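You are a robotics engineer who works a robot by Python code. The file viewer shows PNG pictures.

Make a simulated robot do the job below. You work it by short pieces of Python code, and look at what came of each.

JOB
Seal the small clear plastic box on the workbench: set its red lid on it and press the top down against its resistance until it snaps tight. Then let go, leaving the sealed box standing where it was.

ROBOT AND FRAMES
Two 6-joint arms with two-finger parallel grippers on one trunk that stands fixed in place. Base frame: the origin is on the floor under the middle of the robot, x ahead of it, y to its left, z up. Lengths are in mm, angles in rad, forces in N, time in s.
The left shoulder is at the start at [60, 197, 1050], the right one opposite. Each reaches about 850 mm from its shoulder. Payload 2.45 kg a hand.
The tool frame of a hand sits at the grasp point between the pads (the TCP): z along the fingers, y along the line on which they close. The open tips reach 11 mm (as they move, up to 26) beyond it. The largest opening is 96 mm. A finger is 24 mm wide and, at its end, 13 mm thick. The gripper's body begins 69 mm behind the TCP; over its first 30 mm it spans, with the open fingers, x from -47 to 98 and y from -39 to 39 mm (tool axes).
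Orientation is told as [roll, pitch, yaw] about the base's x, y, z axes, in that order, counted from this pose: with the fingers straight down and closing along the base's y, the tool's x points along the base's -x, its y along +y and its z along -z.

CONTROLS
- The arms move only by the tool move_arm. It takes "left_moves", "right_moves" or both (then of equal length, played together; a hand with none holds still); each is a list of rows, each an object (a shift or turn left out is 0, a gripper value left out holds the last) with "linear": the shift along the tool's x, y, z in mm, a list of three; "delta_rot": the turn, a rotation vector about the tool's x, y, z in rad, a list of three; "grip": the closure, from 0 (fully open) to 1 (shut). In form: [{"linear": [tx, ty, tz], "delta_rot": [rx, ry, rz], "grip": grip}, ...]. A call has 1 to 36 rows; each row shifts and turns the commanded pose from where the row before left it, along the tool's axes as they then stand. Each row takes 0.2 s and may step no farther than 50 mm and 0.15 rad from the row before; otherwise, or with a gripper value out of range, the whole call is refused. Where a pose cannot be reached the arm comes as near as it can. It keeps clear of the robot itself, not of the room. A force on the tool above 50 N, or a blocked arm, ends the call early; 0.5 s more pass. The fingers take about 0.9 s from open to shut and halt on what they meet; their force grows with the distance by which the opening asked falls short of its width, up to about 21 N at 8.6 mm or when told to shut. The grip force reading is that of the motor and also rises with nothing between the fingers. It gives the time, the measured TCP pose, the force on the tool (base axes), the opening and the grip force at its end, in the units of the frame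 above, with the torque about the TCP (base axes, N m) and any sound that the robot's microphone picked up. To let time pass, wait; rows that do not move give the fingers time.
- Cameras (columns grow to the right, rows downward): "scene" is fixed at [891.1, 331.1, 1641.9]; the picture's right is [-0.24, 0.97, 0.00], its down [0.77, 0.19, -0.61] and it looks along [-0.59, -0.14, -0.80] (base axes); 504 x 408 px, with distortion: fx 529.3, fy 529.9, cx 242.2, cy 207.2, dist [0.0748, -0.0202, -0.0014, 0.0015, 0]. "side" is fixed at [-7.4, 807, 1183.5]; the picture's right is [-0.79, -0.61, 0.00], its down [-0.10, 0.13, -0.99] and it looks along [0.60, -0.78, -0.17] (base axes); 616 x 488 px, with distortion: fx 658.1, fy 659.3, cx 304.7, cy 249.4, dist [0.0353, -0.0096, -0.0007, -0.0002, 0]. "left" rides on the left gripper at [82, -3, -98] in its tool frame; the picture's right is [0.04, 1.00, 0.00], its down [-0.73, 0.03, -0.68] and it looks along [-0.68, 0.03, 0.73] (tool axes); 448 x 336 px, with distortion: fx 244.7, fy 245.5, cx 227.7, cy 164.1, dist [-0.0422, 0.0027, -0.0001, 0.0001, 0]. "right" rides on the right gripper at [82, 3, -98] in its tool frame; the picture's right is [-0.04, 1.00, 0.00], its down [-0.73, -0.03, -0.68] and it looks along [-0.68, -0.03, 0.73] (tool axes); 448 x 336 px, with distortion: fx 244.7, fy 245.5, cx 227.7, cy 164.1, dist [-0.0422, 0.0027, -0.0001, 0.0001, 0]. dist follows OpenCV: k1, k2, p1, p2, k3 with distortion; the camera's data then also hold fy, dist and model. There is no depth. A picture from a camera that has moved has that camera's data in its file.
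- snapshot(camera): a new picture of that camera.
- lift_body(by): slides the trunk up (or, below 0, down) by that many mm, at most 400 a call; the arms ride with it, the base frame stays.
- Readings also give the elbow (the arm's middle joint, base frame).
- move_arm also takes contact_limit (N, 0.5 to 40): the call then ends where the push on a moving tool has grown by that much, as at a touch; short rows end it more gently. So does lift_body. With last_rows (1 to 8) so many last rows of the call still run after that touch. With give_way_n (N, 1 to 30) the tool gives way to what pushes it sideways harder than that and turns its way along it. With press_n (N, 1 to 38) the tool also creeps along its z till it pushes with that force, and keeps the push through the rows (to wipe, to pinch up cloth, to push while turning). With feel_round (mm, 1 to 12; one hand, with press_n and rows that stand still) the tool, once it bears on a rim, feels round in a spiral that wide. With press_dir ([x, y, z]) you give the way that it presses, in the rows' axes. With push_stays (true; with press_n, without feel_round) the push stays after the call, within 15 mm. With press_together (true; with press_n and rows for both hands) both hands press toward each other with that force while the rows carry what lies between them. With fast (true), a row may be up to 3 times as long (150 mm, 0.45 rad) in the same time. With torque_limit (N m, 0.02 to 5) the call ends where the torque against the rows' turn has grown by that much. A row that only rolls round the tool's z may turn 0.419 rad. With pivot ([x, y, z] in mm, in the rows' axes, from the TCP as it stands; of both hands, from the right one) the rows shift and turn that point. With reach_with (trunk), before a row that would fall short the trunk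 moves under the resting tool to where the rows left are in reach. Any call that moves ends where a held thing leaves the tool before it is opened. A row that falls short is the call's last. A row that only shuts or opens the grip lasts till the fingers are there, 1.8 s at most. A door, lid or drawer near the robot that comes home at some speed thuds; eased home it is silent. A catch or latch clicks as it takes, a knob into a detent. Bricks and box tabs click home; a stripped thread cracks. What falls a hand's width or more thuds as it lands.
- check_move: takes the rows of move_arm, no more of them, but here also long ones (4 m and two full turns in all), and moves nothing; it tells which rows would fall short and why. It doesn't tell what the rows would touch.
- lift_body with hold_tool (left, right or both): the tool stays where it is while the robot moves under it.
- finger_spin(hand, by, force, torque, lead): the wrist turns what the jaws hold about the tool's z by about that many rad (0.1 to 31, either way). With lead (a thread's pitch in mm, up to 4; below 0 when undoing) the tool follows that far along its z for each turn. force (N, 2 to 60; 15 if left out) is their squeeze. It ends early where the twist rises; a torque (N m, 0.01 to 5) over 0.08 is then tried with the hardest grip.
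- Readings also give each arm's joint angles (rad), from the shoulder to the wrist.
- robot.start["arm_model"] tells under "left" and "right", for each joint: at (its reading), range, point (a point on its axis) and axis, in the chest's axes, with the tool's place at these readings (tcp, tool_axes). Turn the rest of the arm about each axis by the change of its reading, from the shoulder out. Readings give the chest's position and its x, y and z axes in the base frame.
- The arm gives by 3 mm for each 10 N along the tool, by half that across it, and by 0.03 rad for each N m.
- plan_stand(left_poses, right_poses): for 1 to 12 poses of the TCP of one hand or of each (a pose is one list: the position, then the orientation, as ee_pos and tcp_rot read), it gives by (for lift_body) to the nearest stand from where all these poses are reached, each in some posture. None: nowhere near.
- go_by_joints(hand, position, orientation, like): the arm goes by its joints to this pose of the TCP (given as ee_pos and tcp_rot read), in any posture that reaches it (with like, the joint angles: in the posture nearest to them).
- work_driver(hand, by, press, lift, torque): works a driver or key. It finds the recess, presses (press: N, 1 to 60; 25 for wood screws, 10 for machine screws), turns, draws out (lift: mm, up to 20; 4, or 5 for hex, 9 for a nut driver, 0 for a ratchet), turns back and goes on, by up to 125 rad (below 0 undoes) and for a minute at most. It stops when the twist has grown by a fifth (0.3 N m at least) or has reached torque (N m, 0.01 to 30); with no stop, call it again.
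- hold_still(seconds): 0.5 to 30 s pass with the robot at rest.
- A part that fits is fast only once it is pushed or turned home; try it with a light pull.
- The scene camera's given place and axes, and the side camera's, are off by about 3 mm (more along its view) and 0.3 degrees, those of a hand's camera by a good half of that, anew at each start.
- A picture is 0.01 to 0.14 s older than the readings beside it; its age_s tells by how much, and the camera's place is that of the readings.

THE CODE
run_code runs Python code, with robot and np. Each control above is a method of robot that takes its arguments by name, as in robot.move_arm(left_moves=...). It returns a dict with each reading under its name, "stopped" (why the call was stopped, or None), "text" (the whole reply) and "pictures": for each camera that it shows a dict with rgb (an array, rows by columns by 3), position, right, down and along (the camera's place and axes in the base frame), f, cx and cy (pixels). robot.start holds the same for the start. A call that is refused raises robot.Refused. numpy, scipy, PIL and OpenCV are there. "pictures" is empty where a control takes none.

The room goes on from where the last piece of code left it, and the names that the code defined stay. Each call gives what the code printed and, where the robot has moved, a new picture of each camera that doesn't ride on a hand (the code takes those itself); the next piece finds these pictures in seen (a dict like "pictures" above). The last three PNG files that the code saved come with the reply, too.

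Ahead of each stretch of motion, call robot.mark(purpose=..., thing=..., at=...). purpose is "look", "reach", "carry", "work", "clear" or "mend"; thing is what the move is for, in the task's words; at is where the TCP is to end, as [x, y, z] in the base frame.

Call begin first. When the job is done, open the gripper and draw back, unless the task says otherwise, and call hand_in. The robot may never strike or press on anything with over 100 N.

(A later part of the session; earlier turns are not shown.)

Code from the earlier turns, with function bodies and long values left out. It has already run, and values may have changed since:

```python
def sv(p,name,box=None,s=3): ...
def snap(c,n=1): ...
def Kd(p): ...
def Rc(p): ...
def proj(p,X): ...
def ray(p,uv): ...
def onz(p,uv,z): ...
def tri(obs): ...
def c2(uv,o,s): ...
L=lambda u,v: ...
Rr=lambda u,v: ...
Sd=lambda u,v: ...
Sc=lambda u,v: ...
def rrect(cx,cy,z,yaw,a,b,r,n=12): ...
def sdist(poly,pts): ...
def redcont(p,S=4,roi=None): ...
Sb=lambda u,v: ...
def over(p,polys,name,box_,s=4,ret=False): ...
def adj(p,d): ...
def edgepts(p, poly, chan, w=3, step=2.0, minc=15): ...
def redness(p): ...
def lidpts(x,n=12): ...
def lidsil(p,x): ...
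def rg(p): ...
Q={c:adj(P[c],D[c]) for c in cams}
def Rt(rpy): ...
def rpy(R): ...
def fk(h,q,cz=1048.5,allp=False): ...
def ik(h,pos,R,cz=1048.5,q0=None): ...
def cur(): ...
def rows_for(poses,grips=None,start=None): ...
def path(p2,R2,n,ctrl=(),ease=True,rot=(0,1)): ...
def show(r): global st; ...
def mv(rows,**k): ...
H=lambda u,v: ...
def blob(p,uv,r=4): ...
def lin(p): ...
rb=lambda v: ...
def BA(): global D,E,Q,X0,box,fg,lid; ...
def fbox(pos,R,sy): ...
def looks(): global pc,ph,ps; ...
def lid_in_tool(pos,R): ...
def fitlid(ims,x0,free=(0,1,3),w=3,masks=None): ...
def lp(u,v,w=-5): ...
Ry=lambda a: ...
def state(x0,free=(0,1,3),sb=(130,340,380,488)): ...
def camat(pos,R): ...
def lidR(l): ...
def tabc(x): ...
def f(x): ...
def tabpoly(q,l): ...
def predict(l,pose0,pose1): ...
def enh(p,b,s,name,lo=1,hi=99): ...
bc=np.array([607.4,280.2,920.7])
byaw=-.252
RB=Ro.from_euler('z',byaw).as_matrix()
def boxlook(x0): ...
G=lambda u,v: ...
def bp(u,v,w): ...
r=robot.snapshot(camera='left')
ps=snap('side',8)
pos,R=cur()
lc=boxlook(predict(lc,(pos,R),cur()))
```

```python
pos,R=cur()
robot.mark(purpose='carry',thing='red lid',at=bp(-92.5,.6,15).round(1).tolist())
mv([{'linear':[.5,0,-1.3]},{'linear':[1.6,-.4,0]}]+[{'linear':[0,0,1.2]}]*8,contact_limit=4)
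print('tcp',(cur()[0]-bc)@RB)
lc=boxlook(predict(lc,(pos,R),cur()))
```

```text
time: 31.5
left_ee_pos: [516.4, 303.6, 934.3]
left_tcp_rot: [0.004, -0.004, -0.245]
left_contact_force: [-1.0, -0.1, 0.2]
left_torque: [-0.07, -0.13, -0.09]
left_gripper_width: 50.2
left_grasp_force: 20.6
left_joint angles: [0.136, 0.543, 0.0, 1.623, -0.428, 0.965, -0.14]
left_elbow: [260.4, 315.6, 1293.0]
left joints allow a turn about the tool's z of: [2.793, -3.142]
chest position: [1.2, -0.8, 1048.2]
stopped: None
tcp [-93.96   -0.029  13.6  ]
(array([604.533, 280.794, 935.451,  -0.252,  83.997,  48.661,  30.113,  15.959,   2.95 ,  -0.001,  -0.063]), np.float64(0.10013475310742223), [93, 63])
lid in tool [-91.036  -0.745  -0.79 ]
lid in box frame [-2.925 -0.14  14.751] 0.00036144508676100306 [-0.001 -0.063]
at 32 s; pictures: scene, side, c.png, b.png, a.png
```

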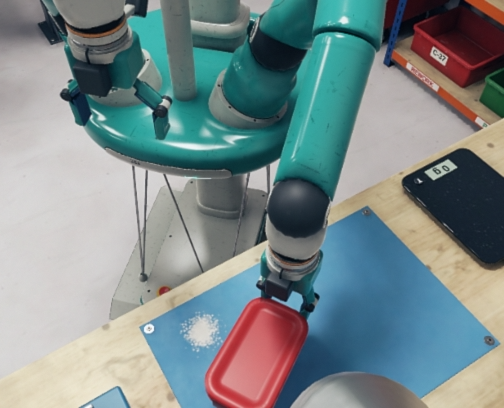

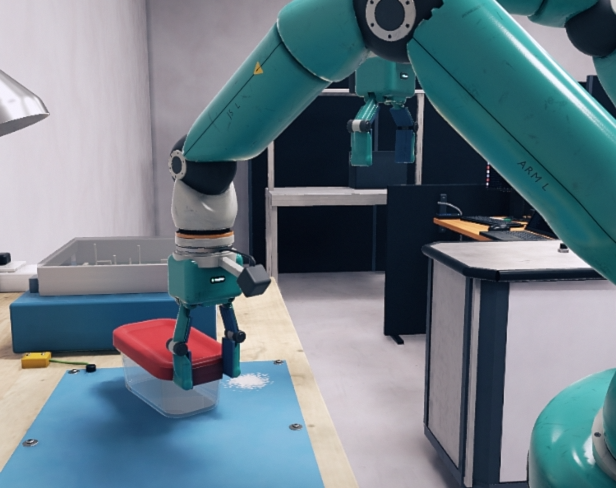

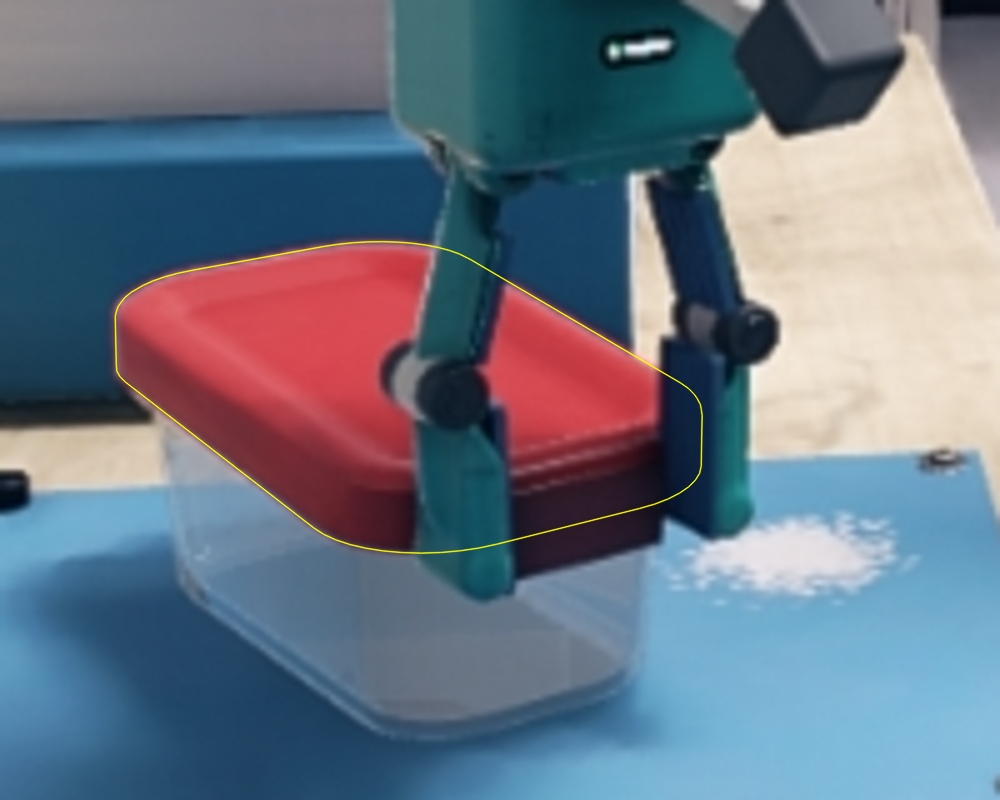

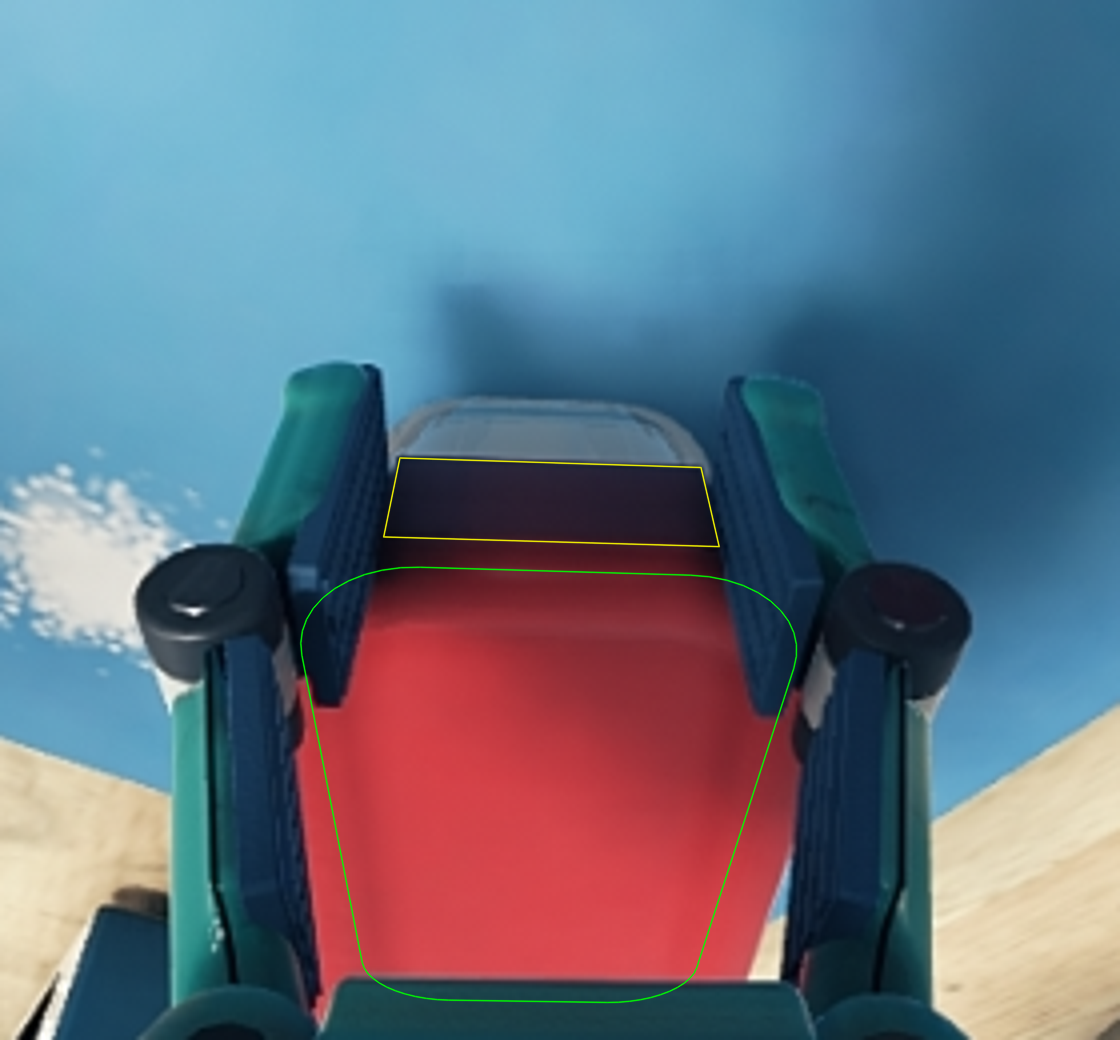

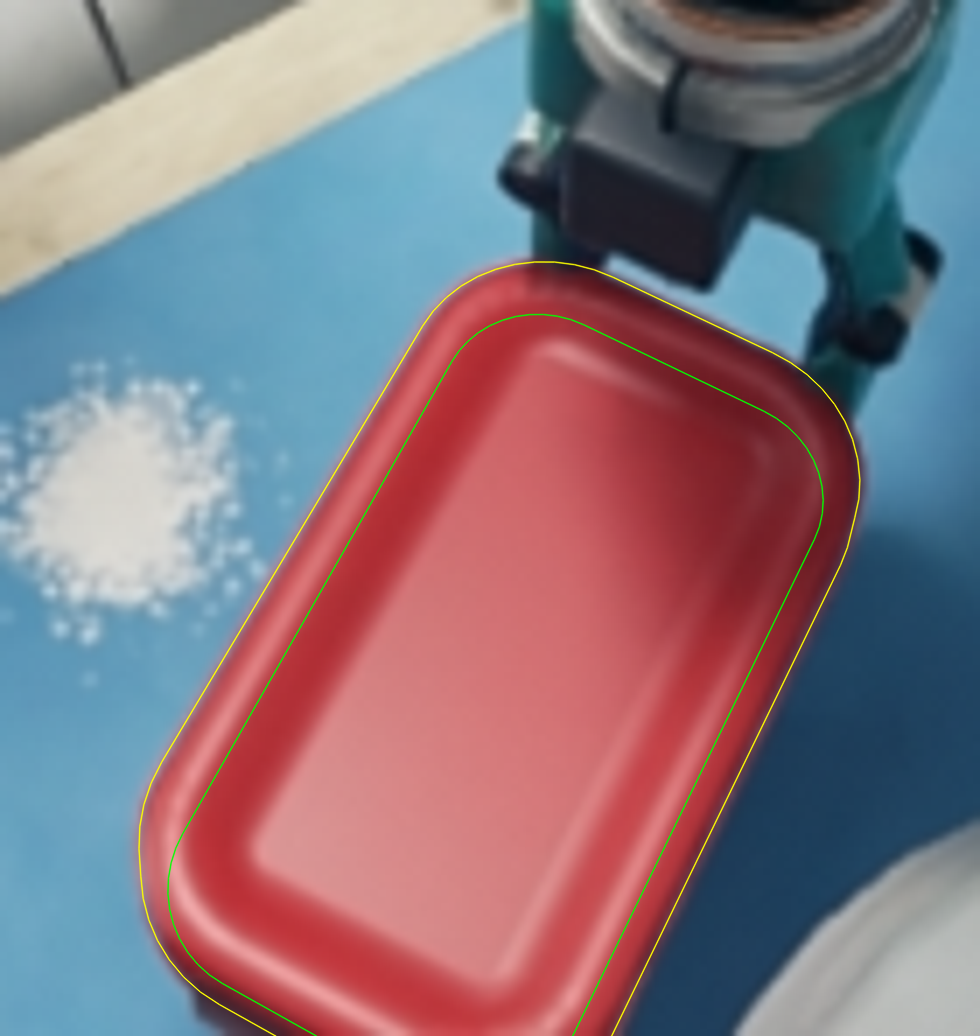

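```python
pos,R=cur()
robot.mark(purpose='carry',thing='red lid',at=bp(-90.3,0,14).round(1).tolist())
mv([{'linear':[-1.5,0,0]},{'linear':[-1.5,0,0]},{'delta_rot':[0,.01,0]},{'delta_rot':[0,.02,0]},{'delta_rot':[0,.02,0]},{'delta_rot':[0,.008,0]}],contact_limit=5,pivot=[-10,0,13])
print('tcp',(cur()[0]-bc)@RB)
lc=boxlook(predict(lc,(pos,R),cur()))
```

```text
time: 32.9
left_ee_pos: [519.4, 303.0, 933.8]
left_tcp_rot: [0.0, 0.055, -0.246]
left_contact_force: [0.0, -0.9, -0.2]
left_torque: [0.06, 0.02, 0.04]
left_gripper_width: 50.2
left_grasp_force: 20.4
left_joint angles: [0.126, 0.586, 0.0, 1.546, -0.426, 1.056, -0.14]
left_elbow: [275.4, 309.6, 1282.7]
left joints allow a turn about the tool's z of: [2.793, -3.142]
chest position: [1.4, -0.8, 1048.2]
stopped: None
tcp [-90.906   0.138  13.1  ]
(array([608.103, 280.137, 930.75 ,  -0.251,  83.997,  48.661,  30.113,  15.959,   2.95 ,  -0.003,  -0.011]), np.float64(0.09860595461083442), [91, 60])
lid in tool [-91.629  -0.573  -1.99 ]
lid in box frame [ 0.696  0.114 10.05 ] 0.0009238106811781943 [-0.003 -0.011]
at 33 s; pictures: scene, side, c.png, b.png, a.png
```

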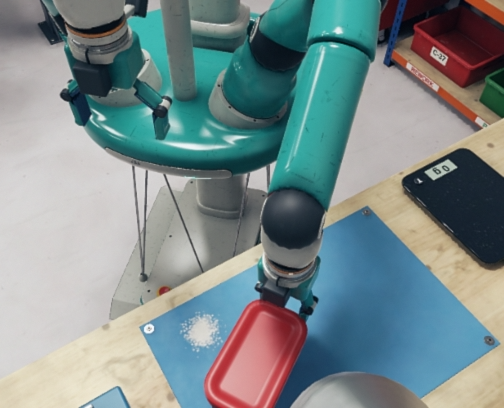

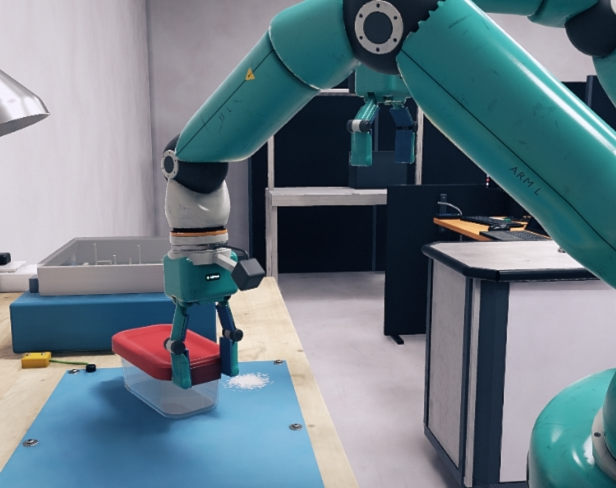

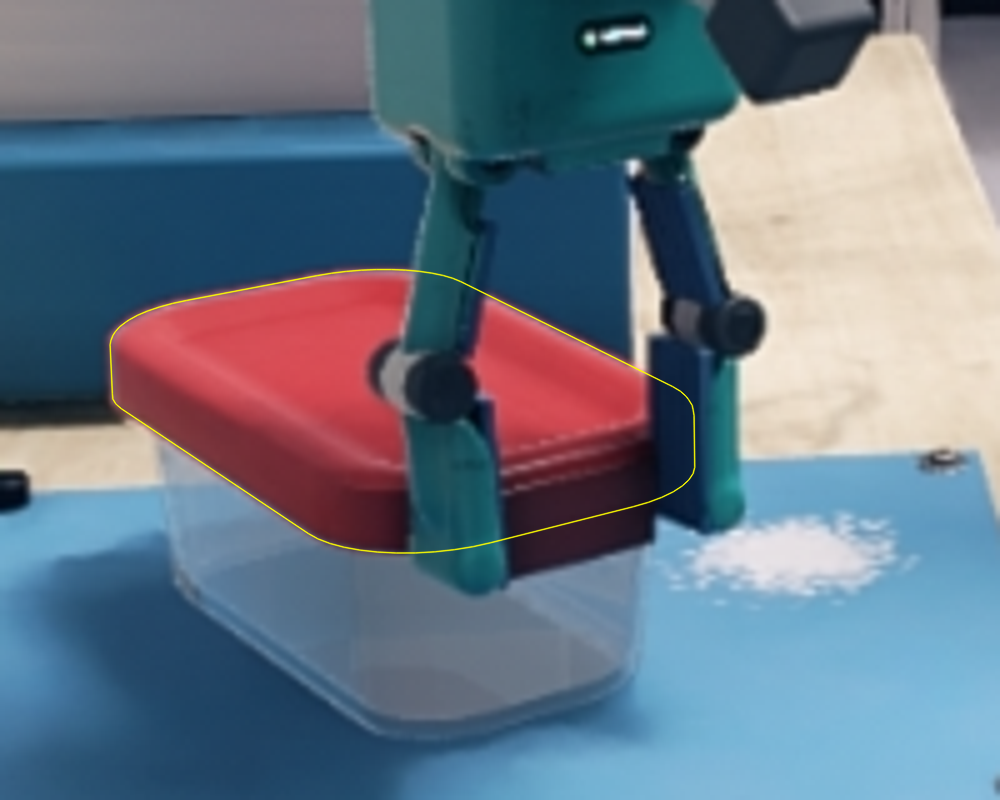

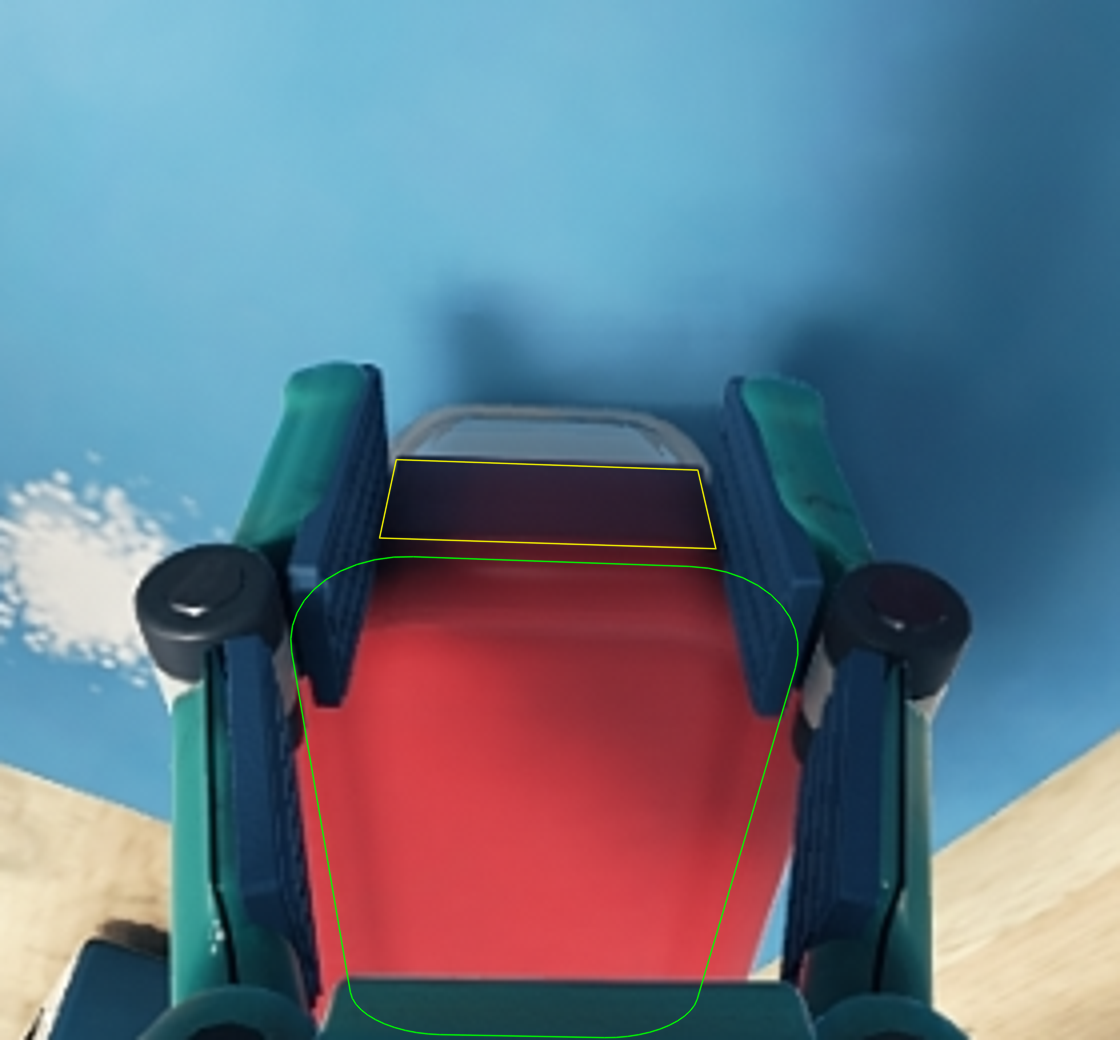

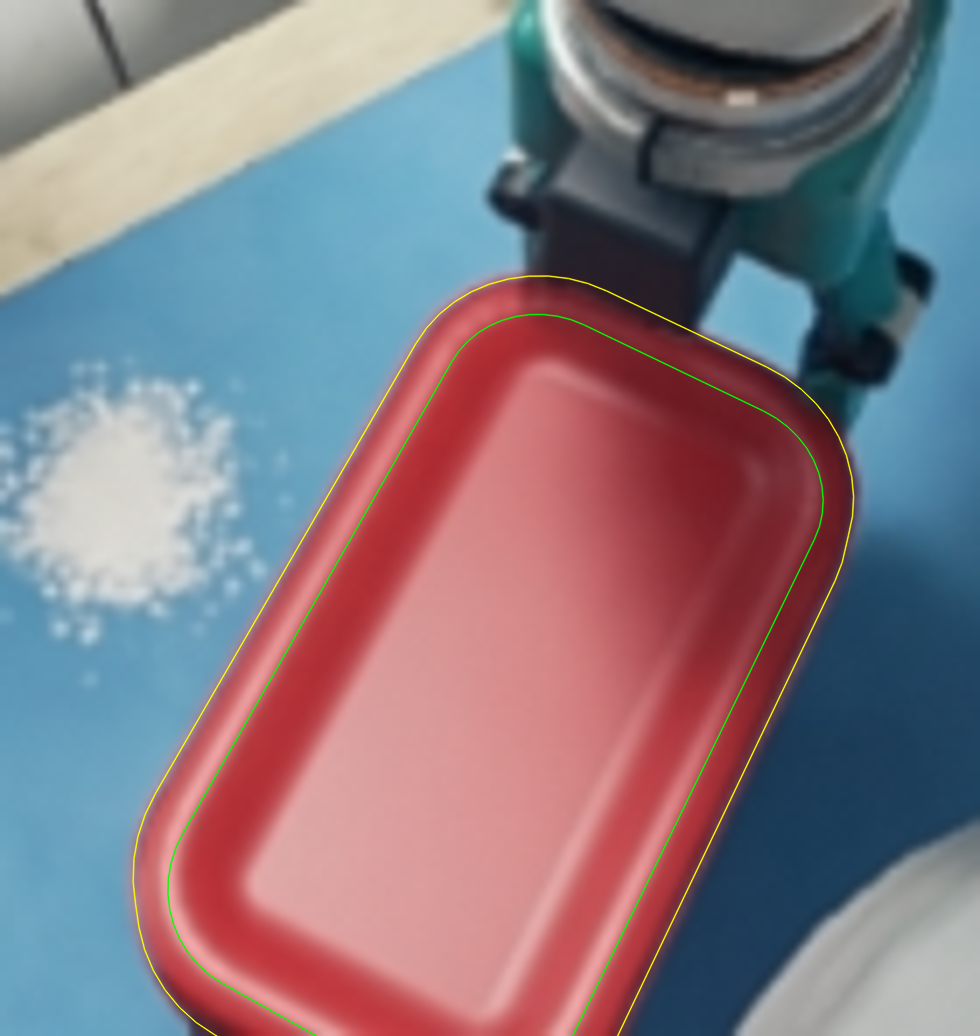

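```python
print('lamp rim',onz(Q['scene'],[(292,406),(310,386),(340,374),(380,377)],1205).round())
pos,R=cur()
robot.mark(purpose='clear',thing='red lid',at=pos.tolist())
mv([{'grip':.33}])
lc=boxlook(lc)
tg=np.array([608.2,280.1,964.]);Rp=Rt([0,0,byaw])
poses=path(tg,Rp,11,ctrl=[pos+RB@[-10,0,62],tg+RB@[-15,0,28]])
for p_,_ in poses:print(((p_-bc)@RB).round(1))
```

```text
lamp rim [[ 751.  336. 1205.]
 [ 732.  347. 1205.]
 [ 716.  369. 1205.]
 [ 711.  401. 1205.]]
time: 33.7
left_ee_pos: [519.0, 302.7, 933.4]
left_tcp_rot: [0.0, 0.056, -0.244]
left_contact_force: [0.0, 0.1, -0.8]
left_mean force: [-0.13, 0.35, 0.18]
left_torque: [0.0, -0.01, 0.02]
left_gripper_width: 63.7
left_grasp_force: 0.0
left_joint angles: [0.126, 0.586, 0.0, 1.548, -0.426, 1.056, -0.14]
left_elbow: [275.4, 309.6, 1282.7]
left joints allow a turn about the tool's z of: [2.793, -3.142]
chest position: [1.3, -0.8, 1048.2]
stopped: None
(array([607.867, 280.129, 930.125,  -0.251,  83.997,  48.661,  30.113,  15.959,   2.95 ,  -0.008,  -0.004]), np.float64(0.10714063681941088), [90, 64])
lid in tool [-91.728  -0.433  -1.862]
lid in box frame [0.47  0.048 9.425] 0.0008797823694497997 [-0.008 -0.004]
[-92.   -0.2  21.6]
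[-90.7  -0.1  33.1]
[-85.5  -0.1  44.6]
[-75.8   0.   54.1]
[-62.2   0.1  60.2]
[-46.5   0.1  62.6]
[-30.9   0.1  61.5]
[-17.6   0.1  57.8]
[-7.9  0.1 52.6]
[-2.   0.1 47.3]
[ 0.8  0.1 43.3]
at 34 s; pictures: scene, side, c.png, b.png, a.png
```

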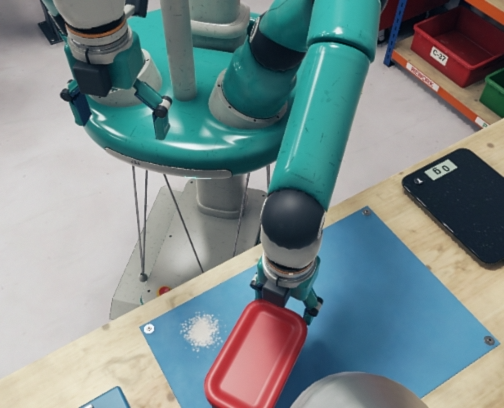

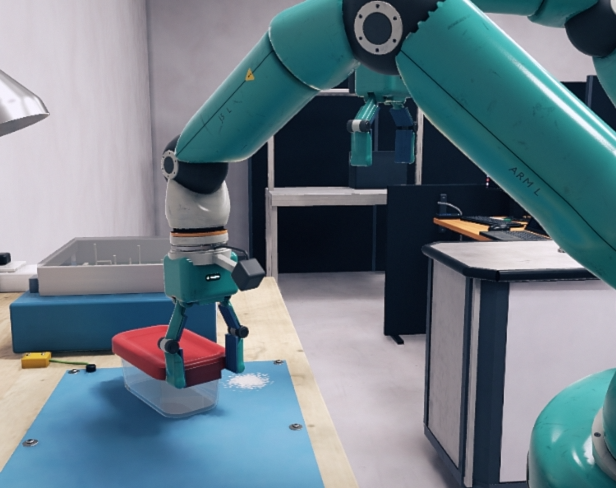

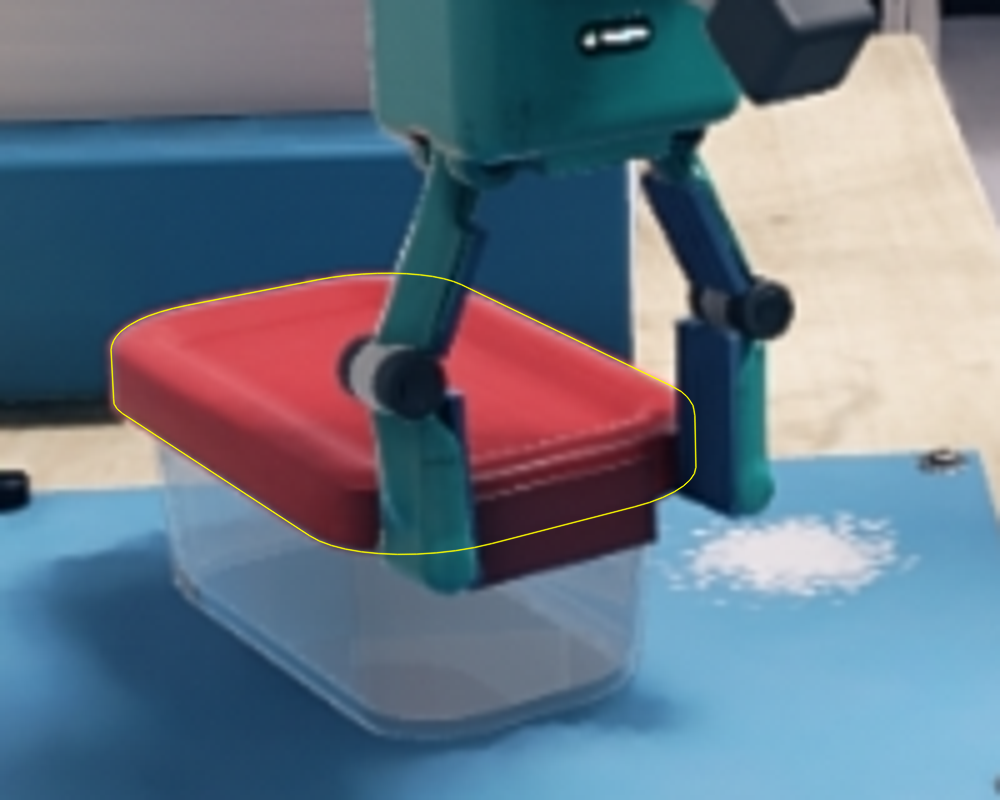

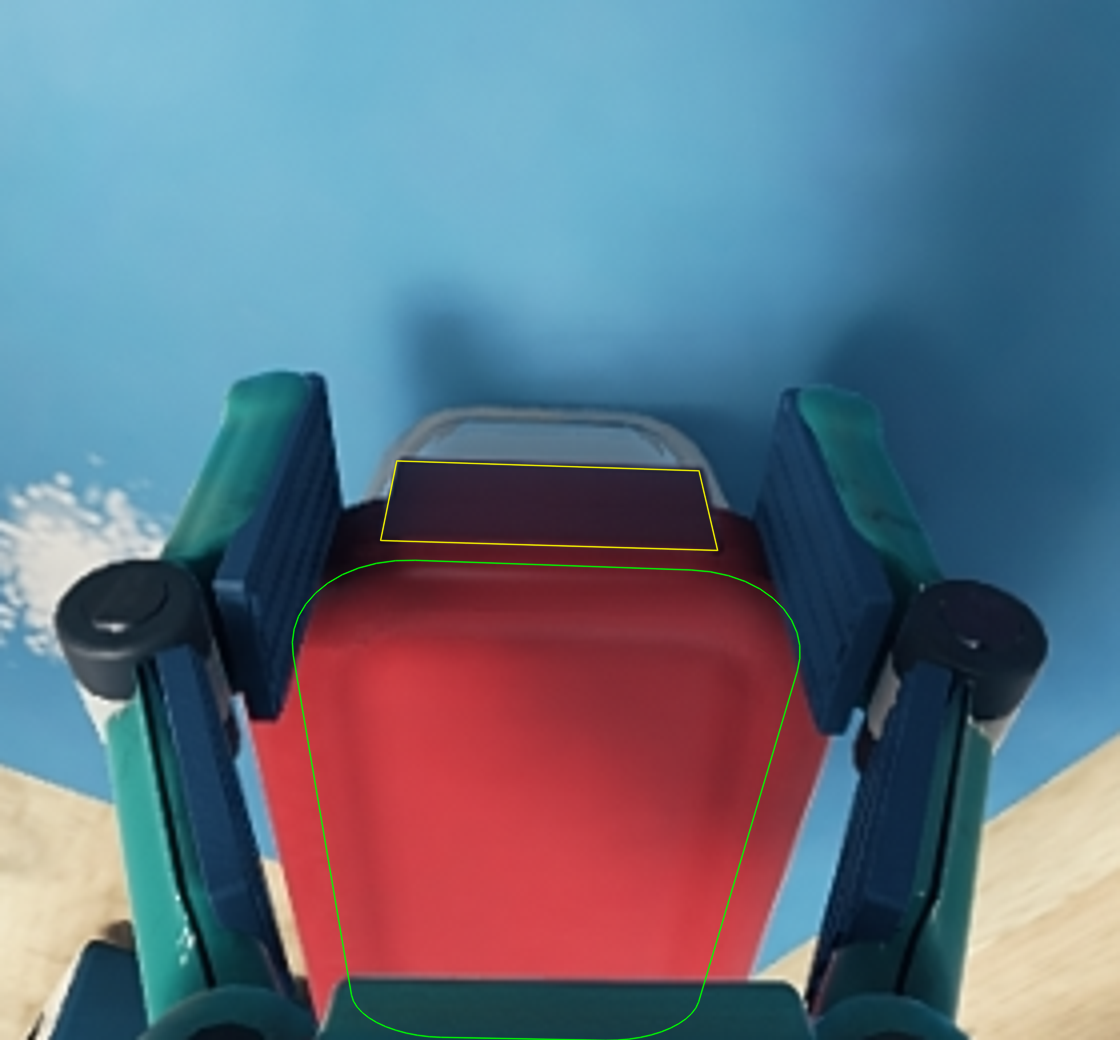

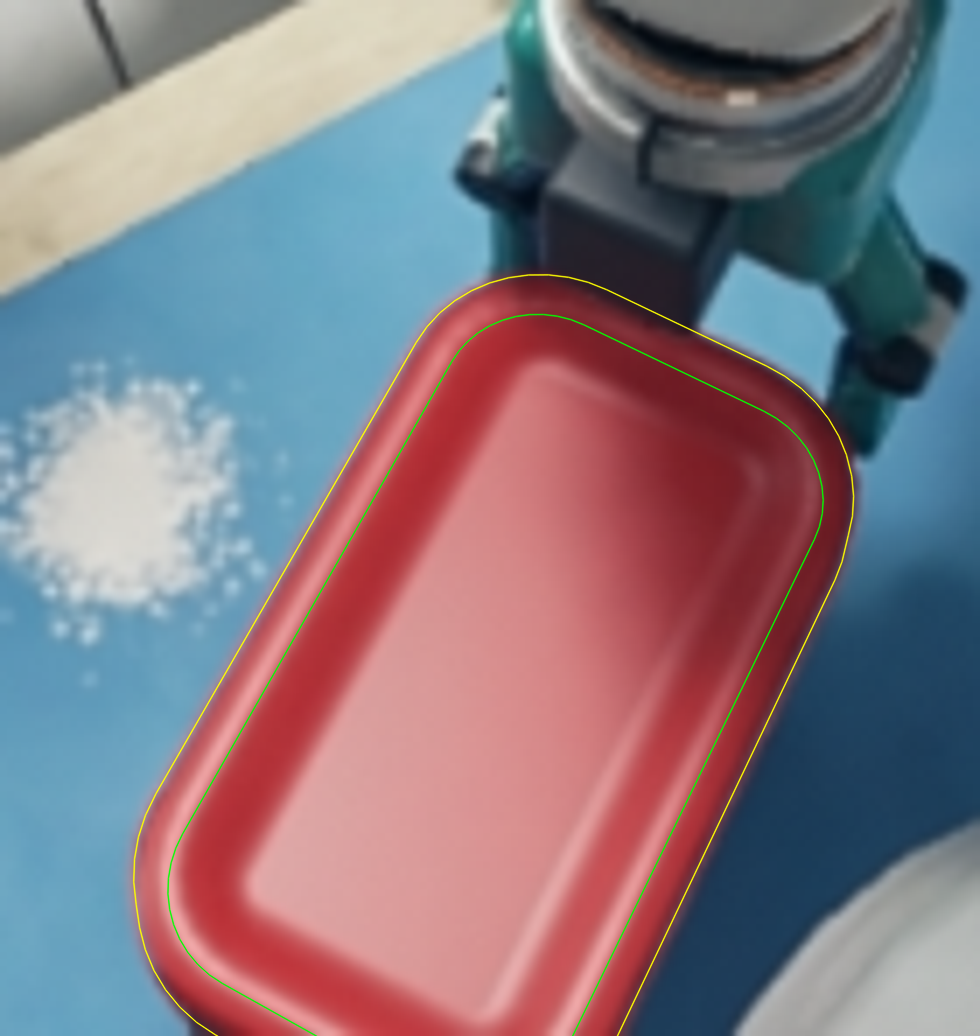

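```python
lrest=lc.copy();ps_rest=ps
poses=path(tg,Rp,11,ctrl=[pos+RB@[-15,0,62],tg+RB@[-15,0,25]])
robot.mark(purpose='reach',thing='top of the red lid',at=tg.tolist())
mv(rows_for(poses,[.33,.33,.33,.5,.7,.9,1,1,1,1,1]))
lc=boxlook(lc);lpre=lc.copy();ps_pre=ps
```

```text
time: 36.3
left_ee_pos: [608.6, 281.1, 965.9]
left_tcp_rot: [0.003, 0.004, -0.253]
left_contact_force: [0.4, -0.4, -0.4]
left_torque: [-0.01, -0.01, 0.01]
left_gripper_width: 0.0
left_grasp_force: 17.3
left_joint angles: [0.054, 0.808, 0.0, 1.051, -0.37, 1.286, -0.201]
left_elbow: [323.8, 279.7, 1237.9]
left joints allow a turn about the tool's z of: [2.793, -3.142]
chest position: [1.3, -0.7, 1048.2]
stopped: None
(array([607.936, 280.272, 930.181,  -0.252,  83.997,  48.661,  30.113,  15.959,   2.95 ,  -0.007,  -0.003]), np.float64(0.13360839427864454), [62, 73])
lid in tool [ 0.293 -1.075 35.717]
lid in box frame [0.501 0.204 9.481] -0.00013987012960925416 [-0.007 -0.003]
at 36 s; pictures: scene, side, c.png, b.png, a.png
```

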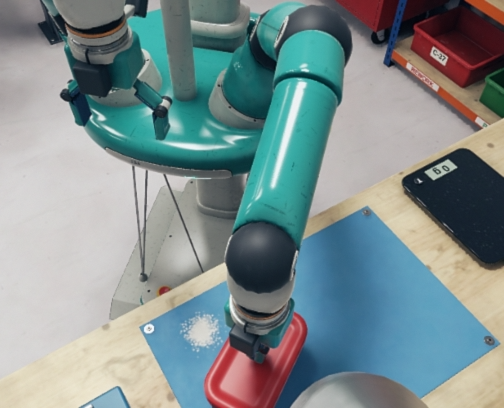

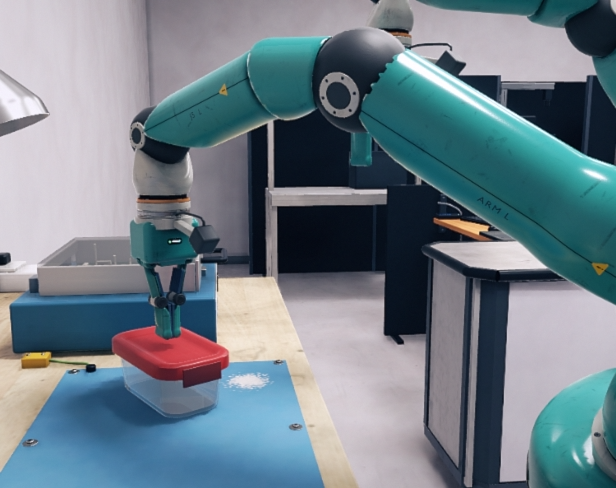

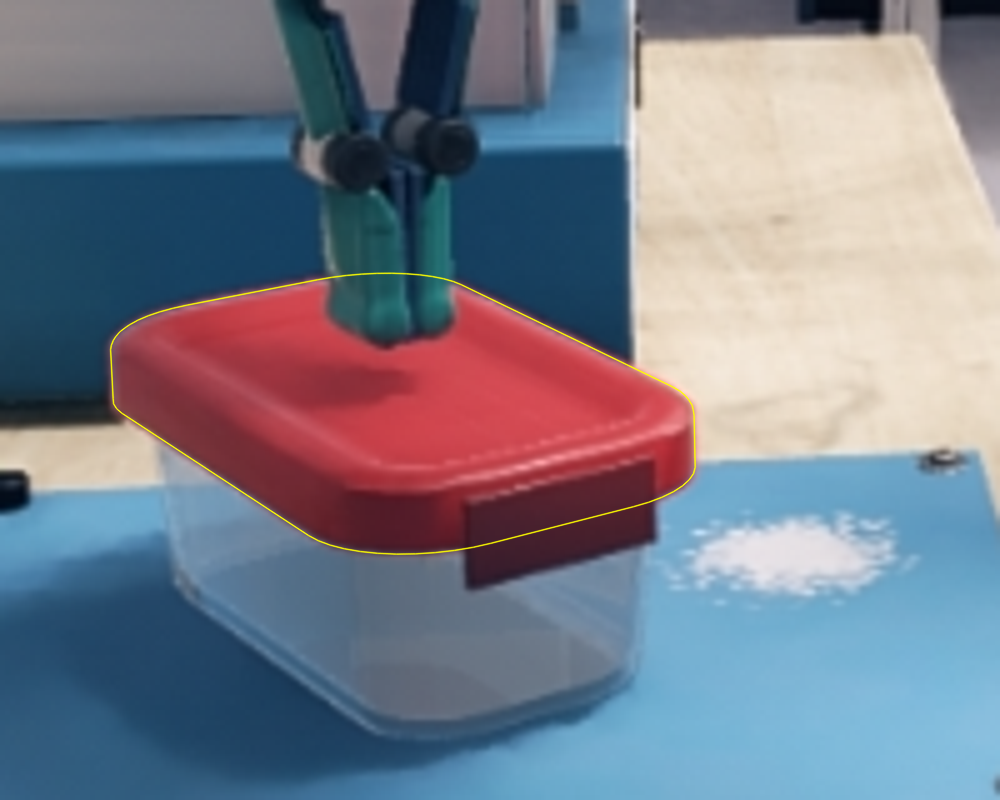

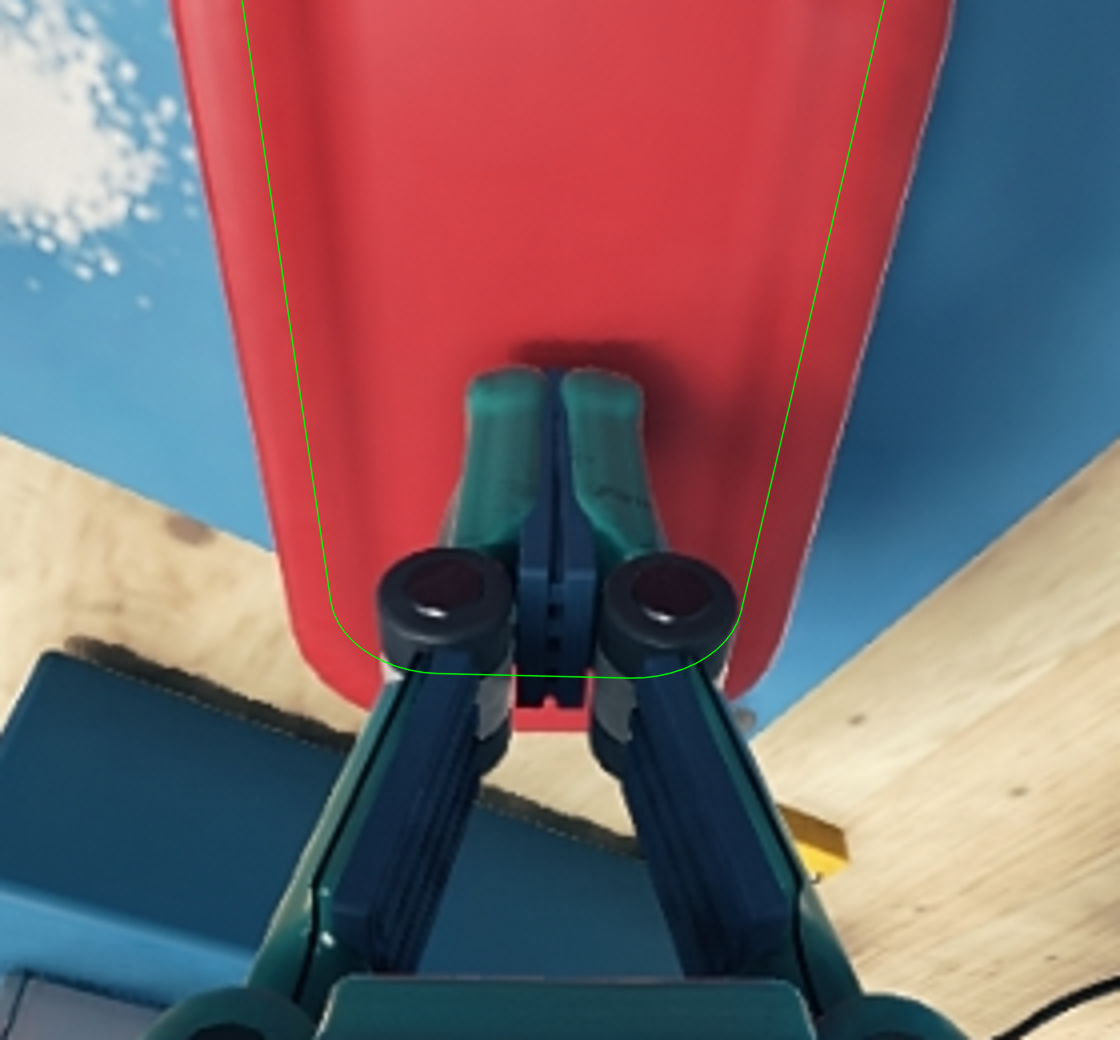

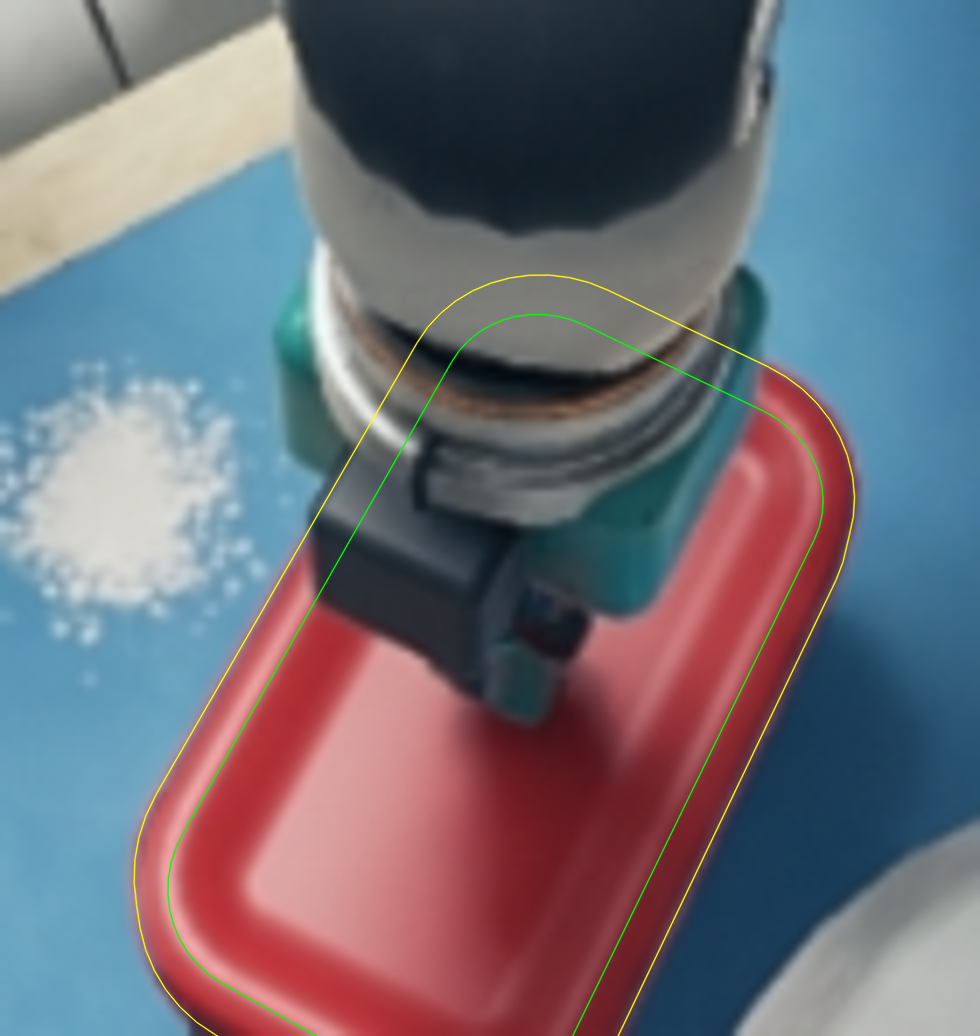

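```python
robot.mark(purpose='work',thing='top of the red lid',at=[608,280,950])
mv([{'linear':[0,0,3]}]*3+[{'linear':[0,0,1.5]}]*8,contact_limit=4)
r=mv([{'linear':[0,0,0]}]*10,press_n=35)
lc=boxlook(lc)
```

```text
time: 38.6
left_ee_pos: [609.4, 282.1, 951.7]
left_tcp_rot: [0.003, 0.003, -0.251]
left_contact_force: [0.4, 0.2, 2.3]
left_torque: [-0.01, -0.04, -0.01]
left_gripper_width: 0.0
left_grasp_force: 15.1
left_joint angles: [0.063, 0.819, 0.0, 1.073, -0.374, 1.251, -0.195]
left_elbow: [326.8, 283.6, 1234.7]
left joints allow a turn about the tool's z of: [2.793, -3.142]
chest position: [1.2, -0.8, 1048.2]
stopped in row 9 (left hand): the force on the tool changed by as much as was asked; the commanded pose now lies on the row's line, as far along as the tool got
stopped: stopped in row 9 (left hand): the force on the tool changed by as much as was asked; the commanded pose now lies on the row's line, as far along as the tool got
time: 40.7
left_ee_pos: [609.3, 281.7, 948.9]
left_tcp_rot: [0.01, -0.009, -0.25]
left_contact_force: [-2.2, 1.3, 34.5]
left_mean force: [-1.5, 0.61, 27.53]
left_torque: [0.01, 0.18, -0.05]
left_gripper_width: 0.0
left_grasp_force: 14.8
left_joint angles: [0.066, 0.822, 0.0, 1.079, -0.377, 1.23, -0.192]
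left_elbow: [331.7, 282.9, 1231.5]
left joints allow a turn about the tool's z of: [2.793, -3.142]
chest position: [-2.0, -0.9, 1048.2]
heard: snap
stopped: None
(array([608.215, 280.445, 928.807,  -0.251,  83.997,  48.661,  30.113,  15.959,   2.95 ,  -0.007,  -0.004]), np.float64(0.13730315785022035), [62, 73])
lid in tool [ 0.922 -1.685 20.07 ]
lid in box frame [0.728 0.44  8.107] 0.0009601883785326781 [-0.007 -0.004]
at 41 s; pictures: scene, side, c.png, b.png, a.png
```

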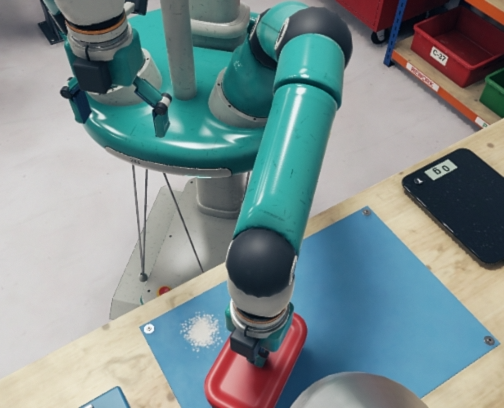

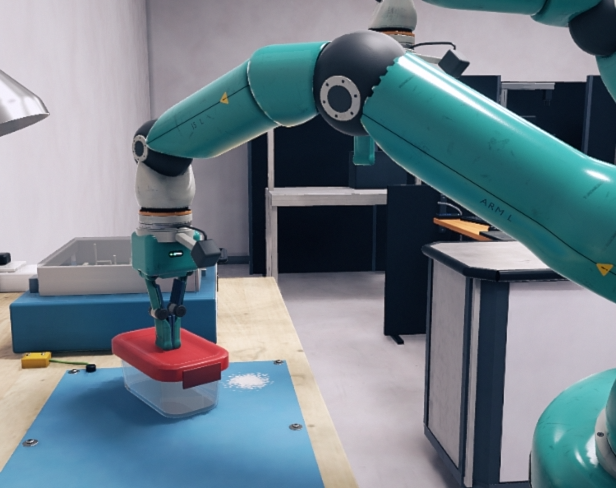

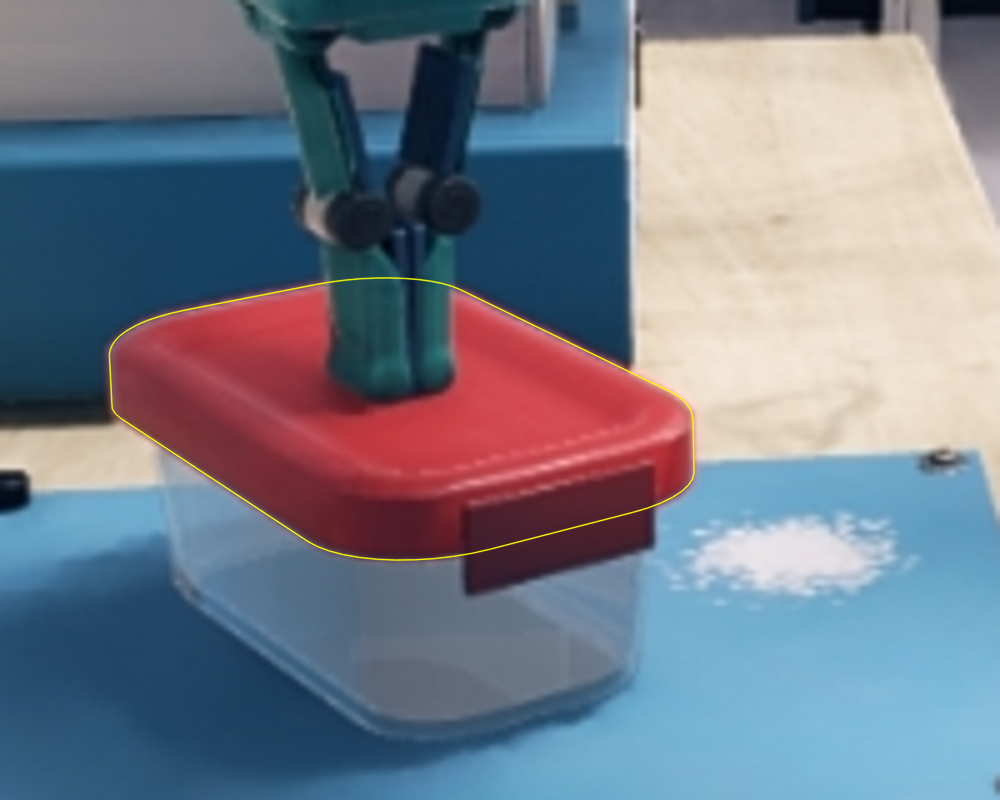

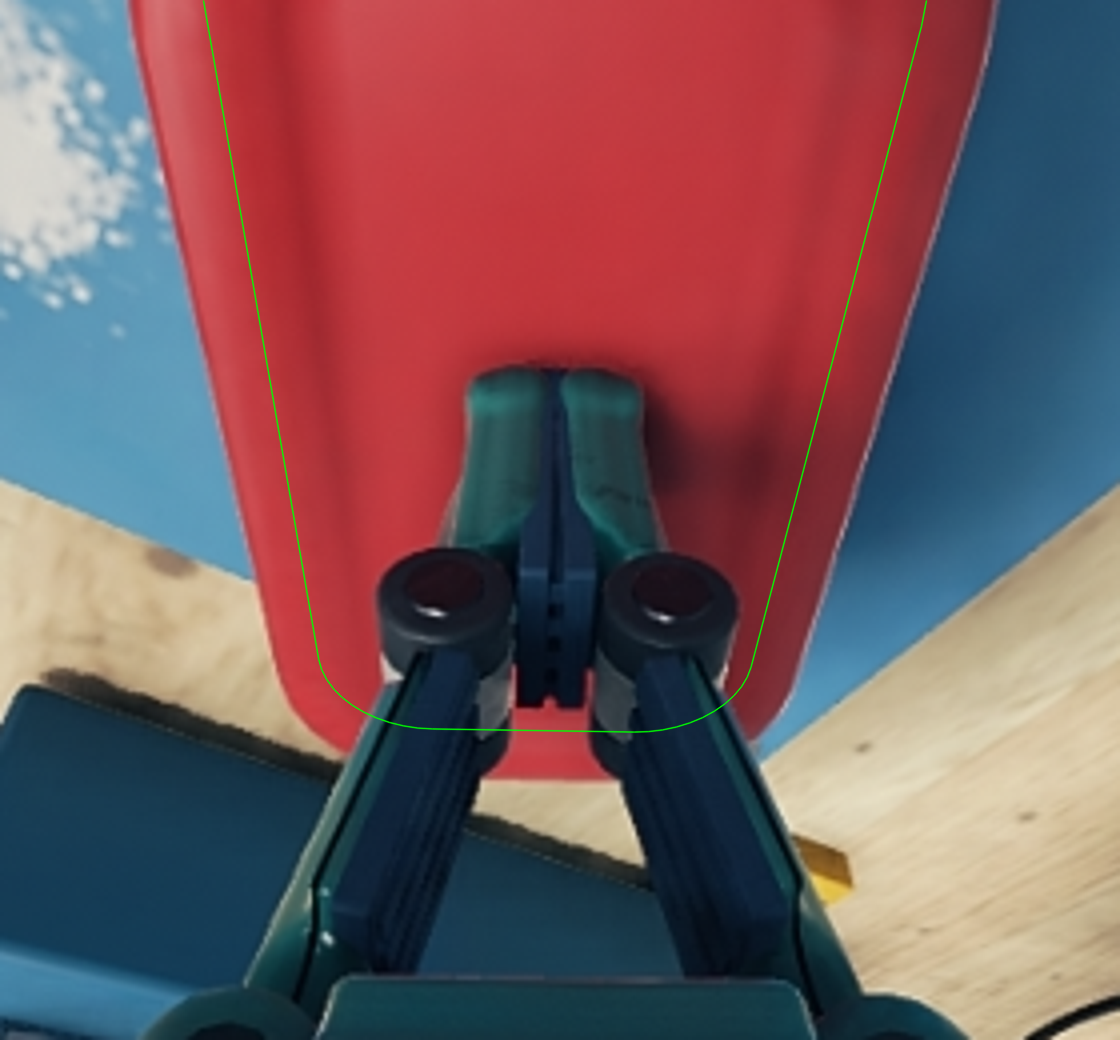

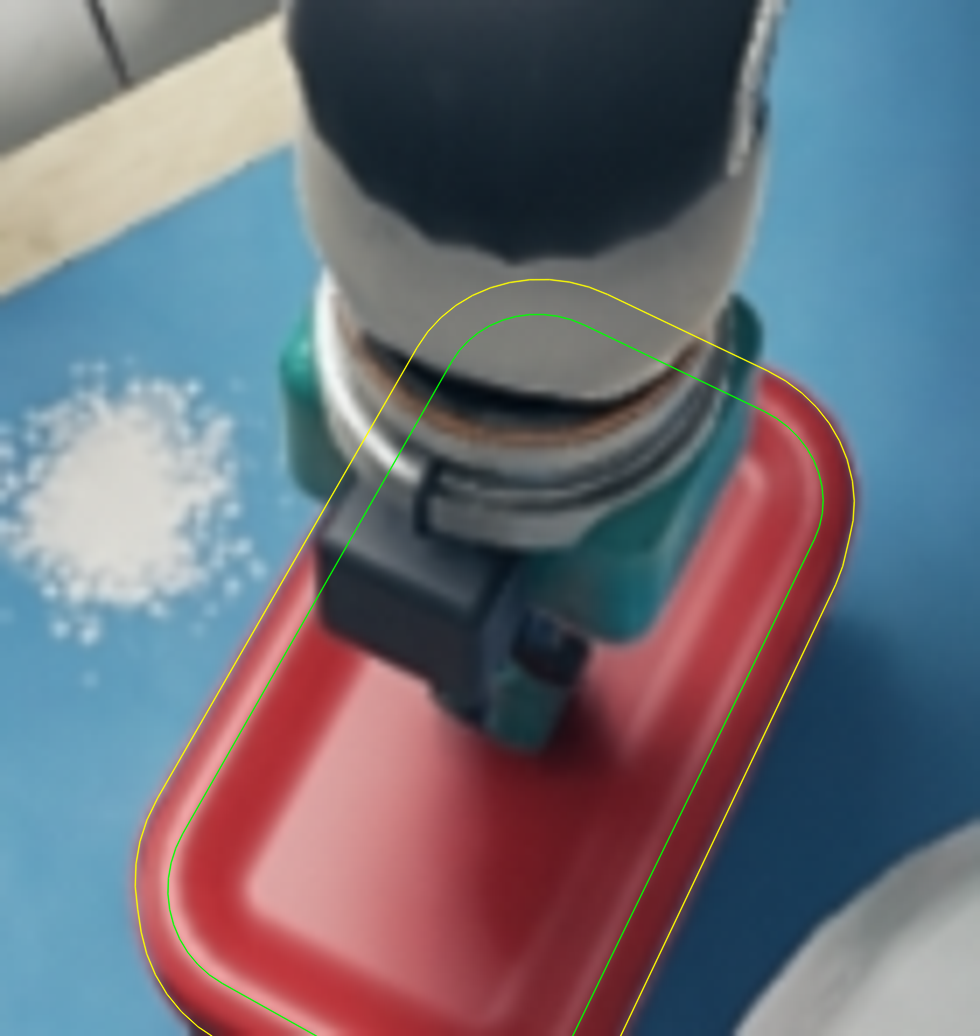

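```python
robot.mark(purpose='clear',thing='sealed box',at=[480,313,1060])
mv([{'linear':[0,0,-6]},{'linear':[0,0,-10]},{'linear':[2,0,-14]},{'linear':[6,0,-14],'grip':.8}])
lc=boxlook(lc)
print('before press',lpre[[2,9,10]],'after',lc[[2,9,10]])
sv(np.hstack([ps_pre['rgb'][315:425,100:240],ps['rgb'][315:425,100:240]]),'b.png',None,5)
```

```text
time: 42.1
left_ee_pos: [604.1, 282.2, 974.0]
left_tcp_rot: [0.005, 0.002, -0.251]
left_contact_force: [0.5, -0.3, 1.0]
left_torque: [0.0, -0.01, 0.01]
left_gripper_width: 18.4
left_grasp_force: 0.0
left_joint angles: [0.052, 0.777, 0.0, 1.079, -0.37, 1.286, -0.199]
left_elbow: [319.0, 283.6, 1247.3]
left joints allow a turn about the tool's z of: [2.793, -3.142]
chest position: [1.6, -1.0, 1048.5]
stopped: None
(array([608.27 , 280.347, 928.854,  -0.25 ,  83.997,  48.661,  30.113,  15.959,   2.95 ,  -0.005,  -0.003]), np.float64(0.1778903346595896), [64, 76])
lid in tool [-4.59  -0.985 45.132]
lid in box frame [0.806 0.359 8.154] 0.002080742266771296 [-0.005 -0.003]
before press [930.181  -0.007  -0.003] after [928.854  -0.005  -0.003]
at 42 s; pictures: scene, side, c.png, a.png, b.png
```

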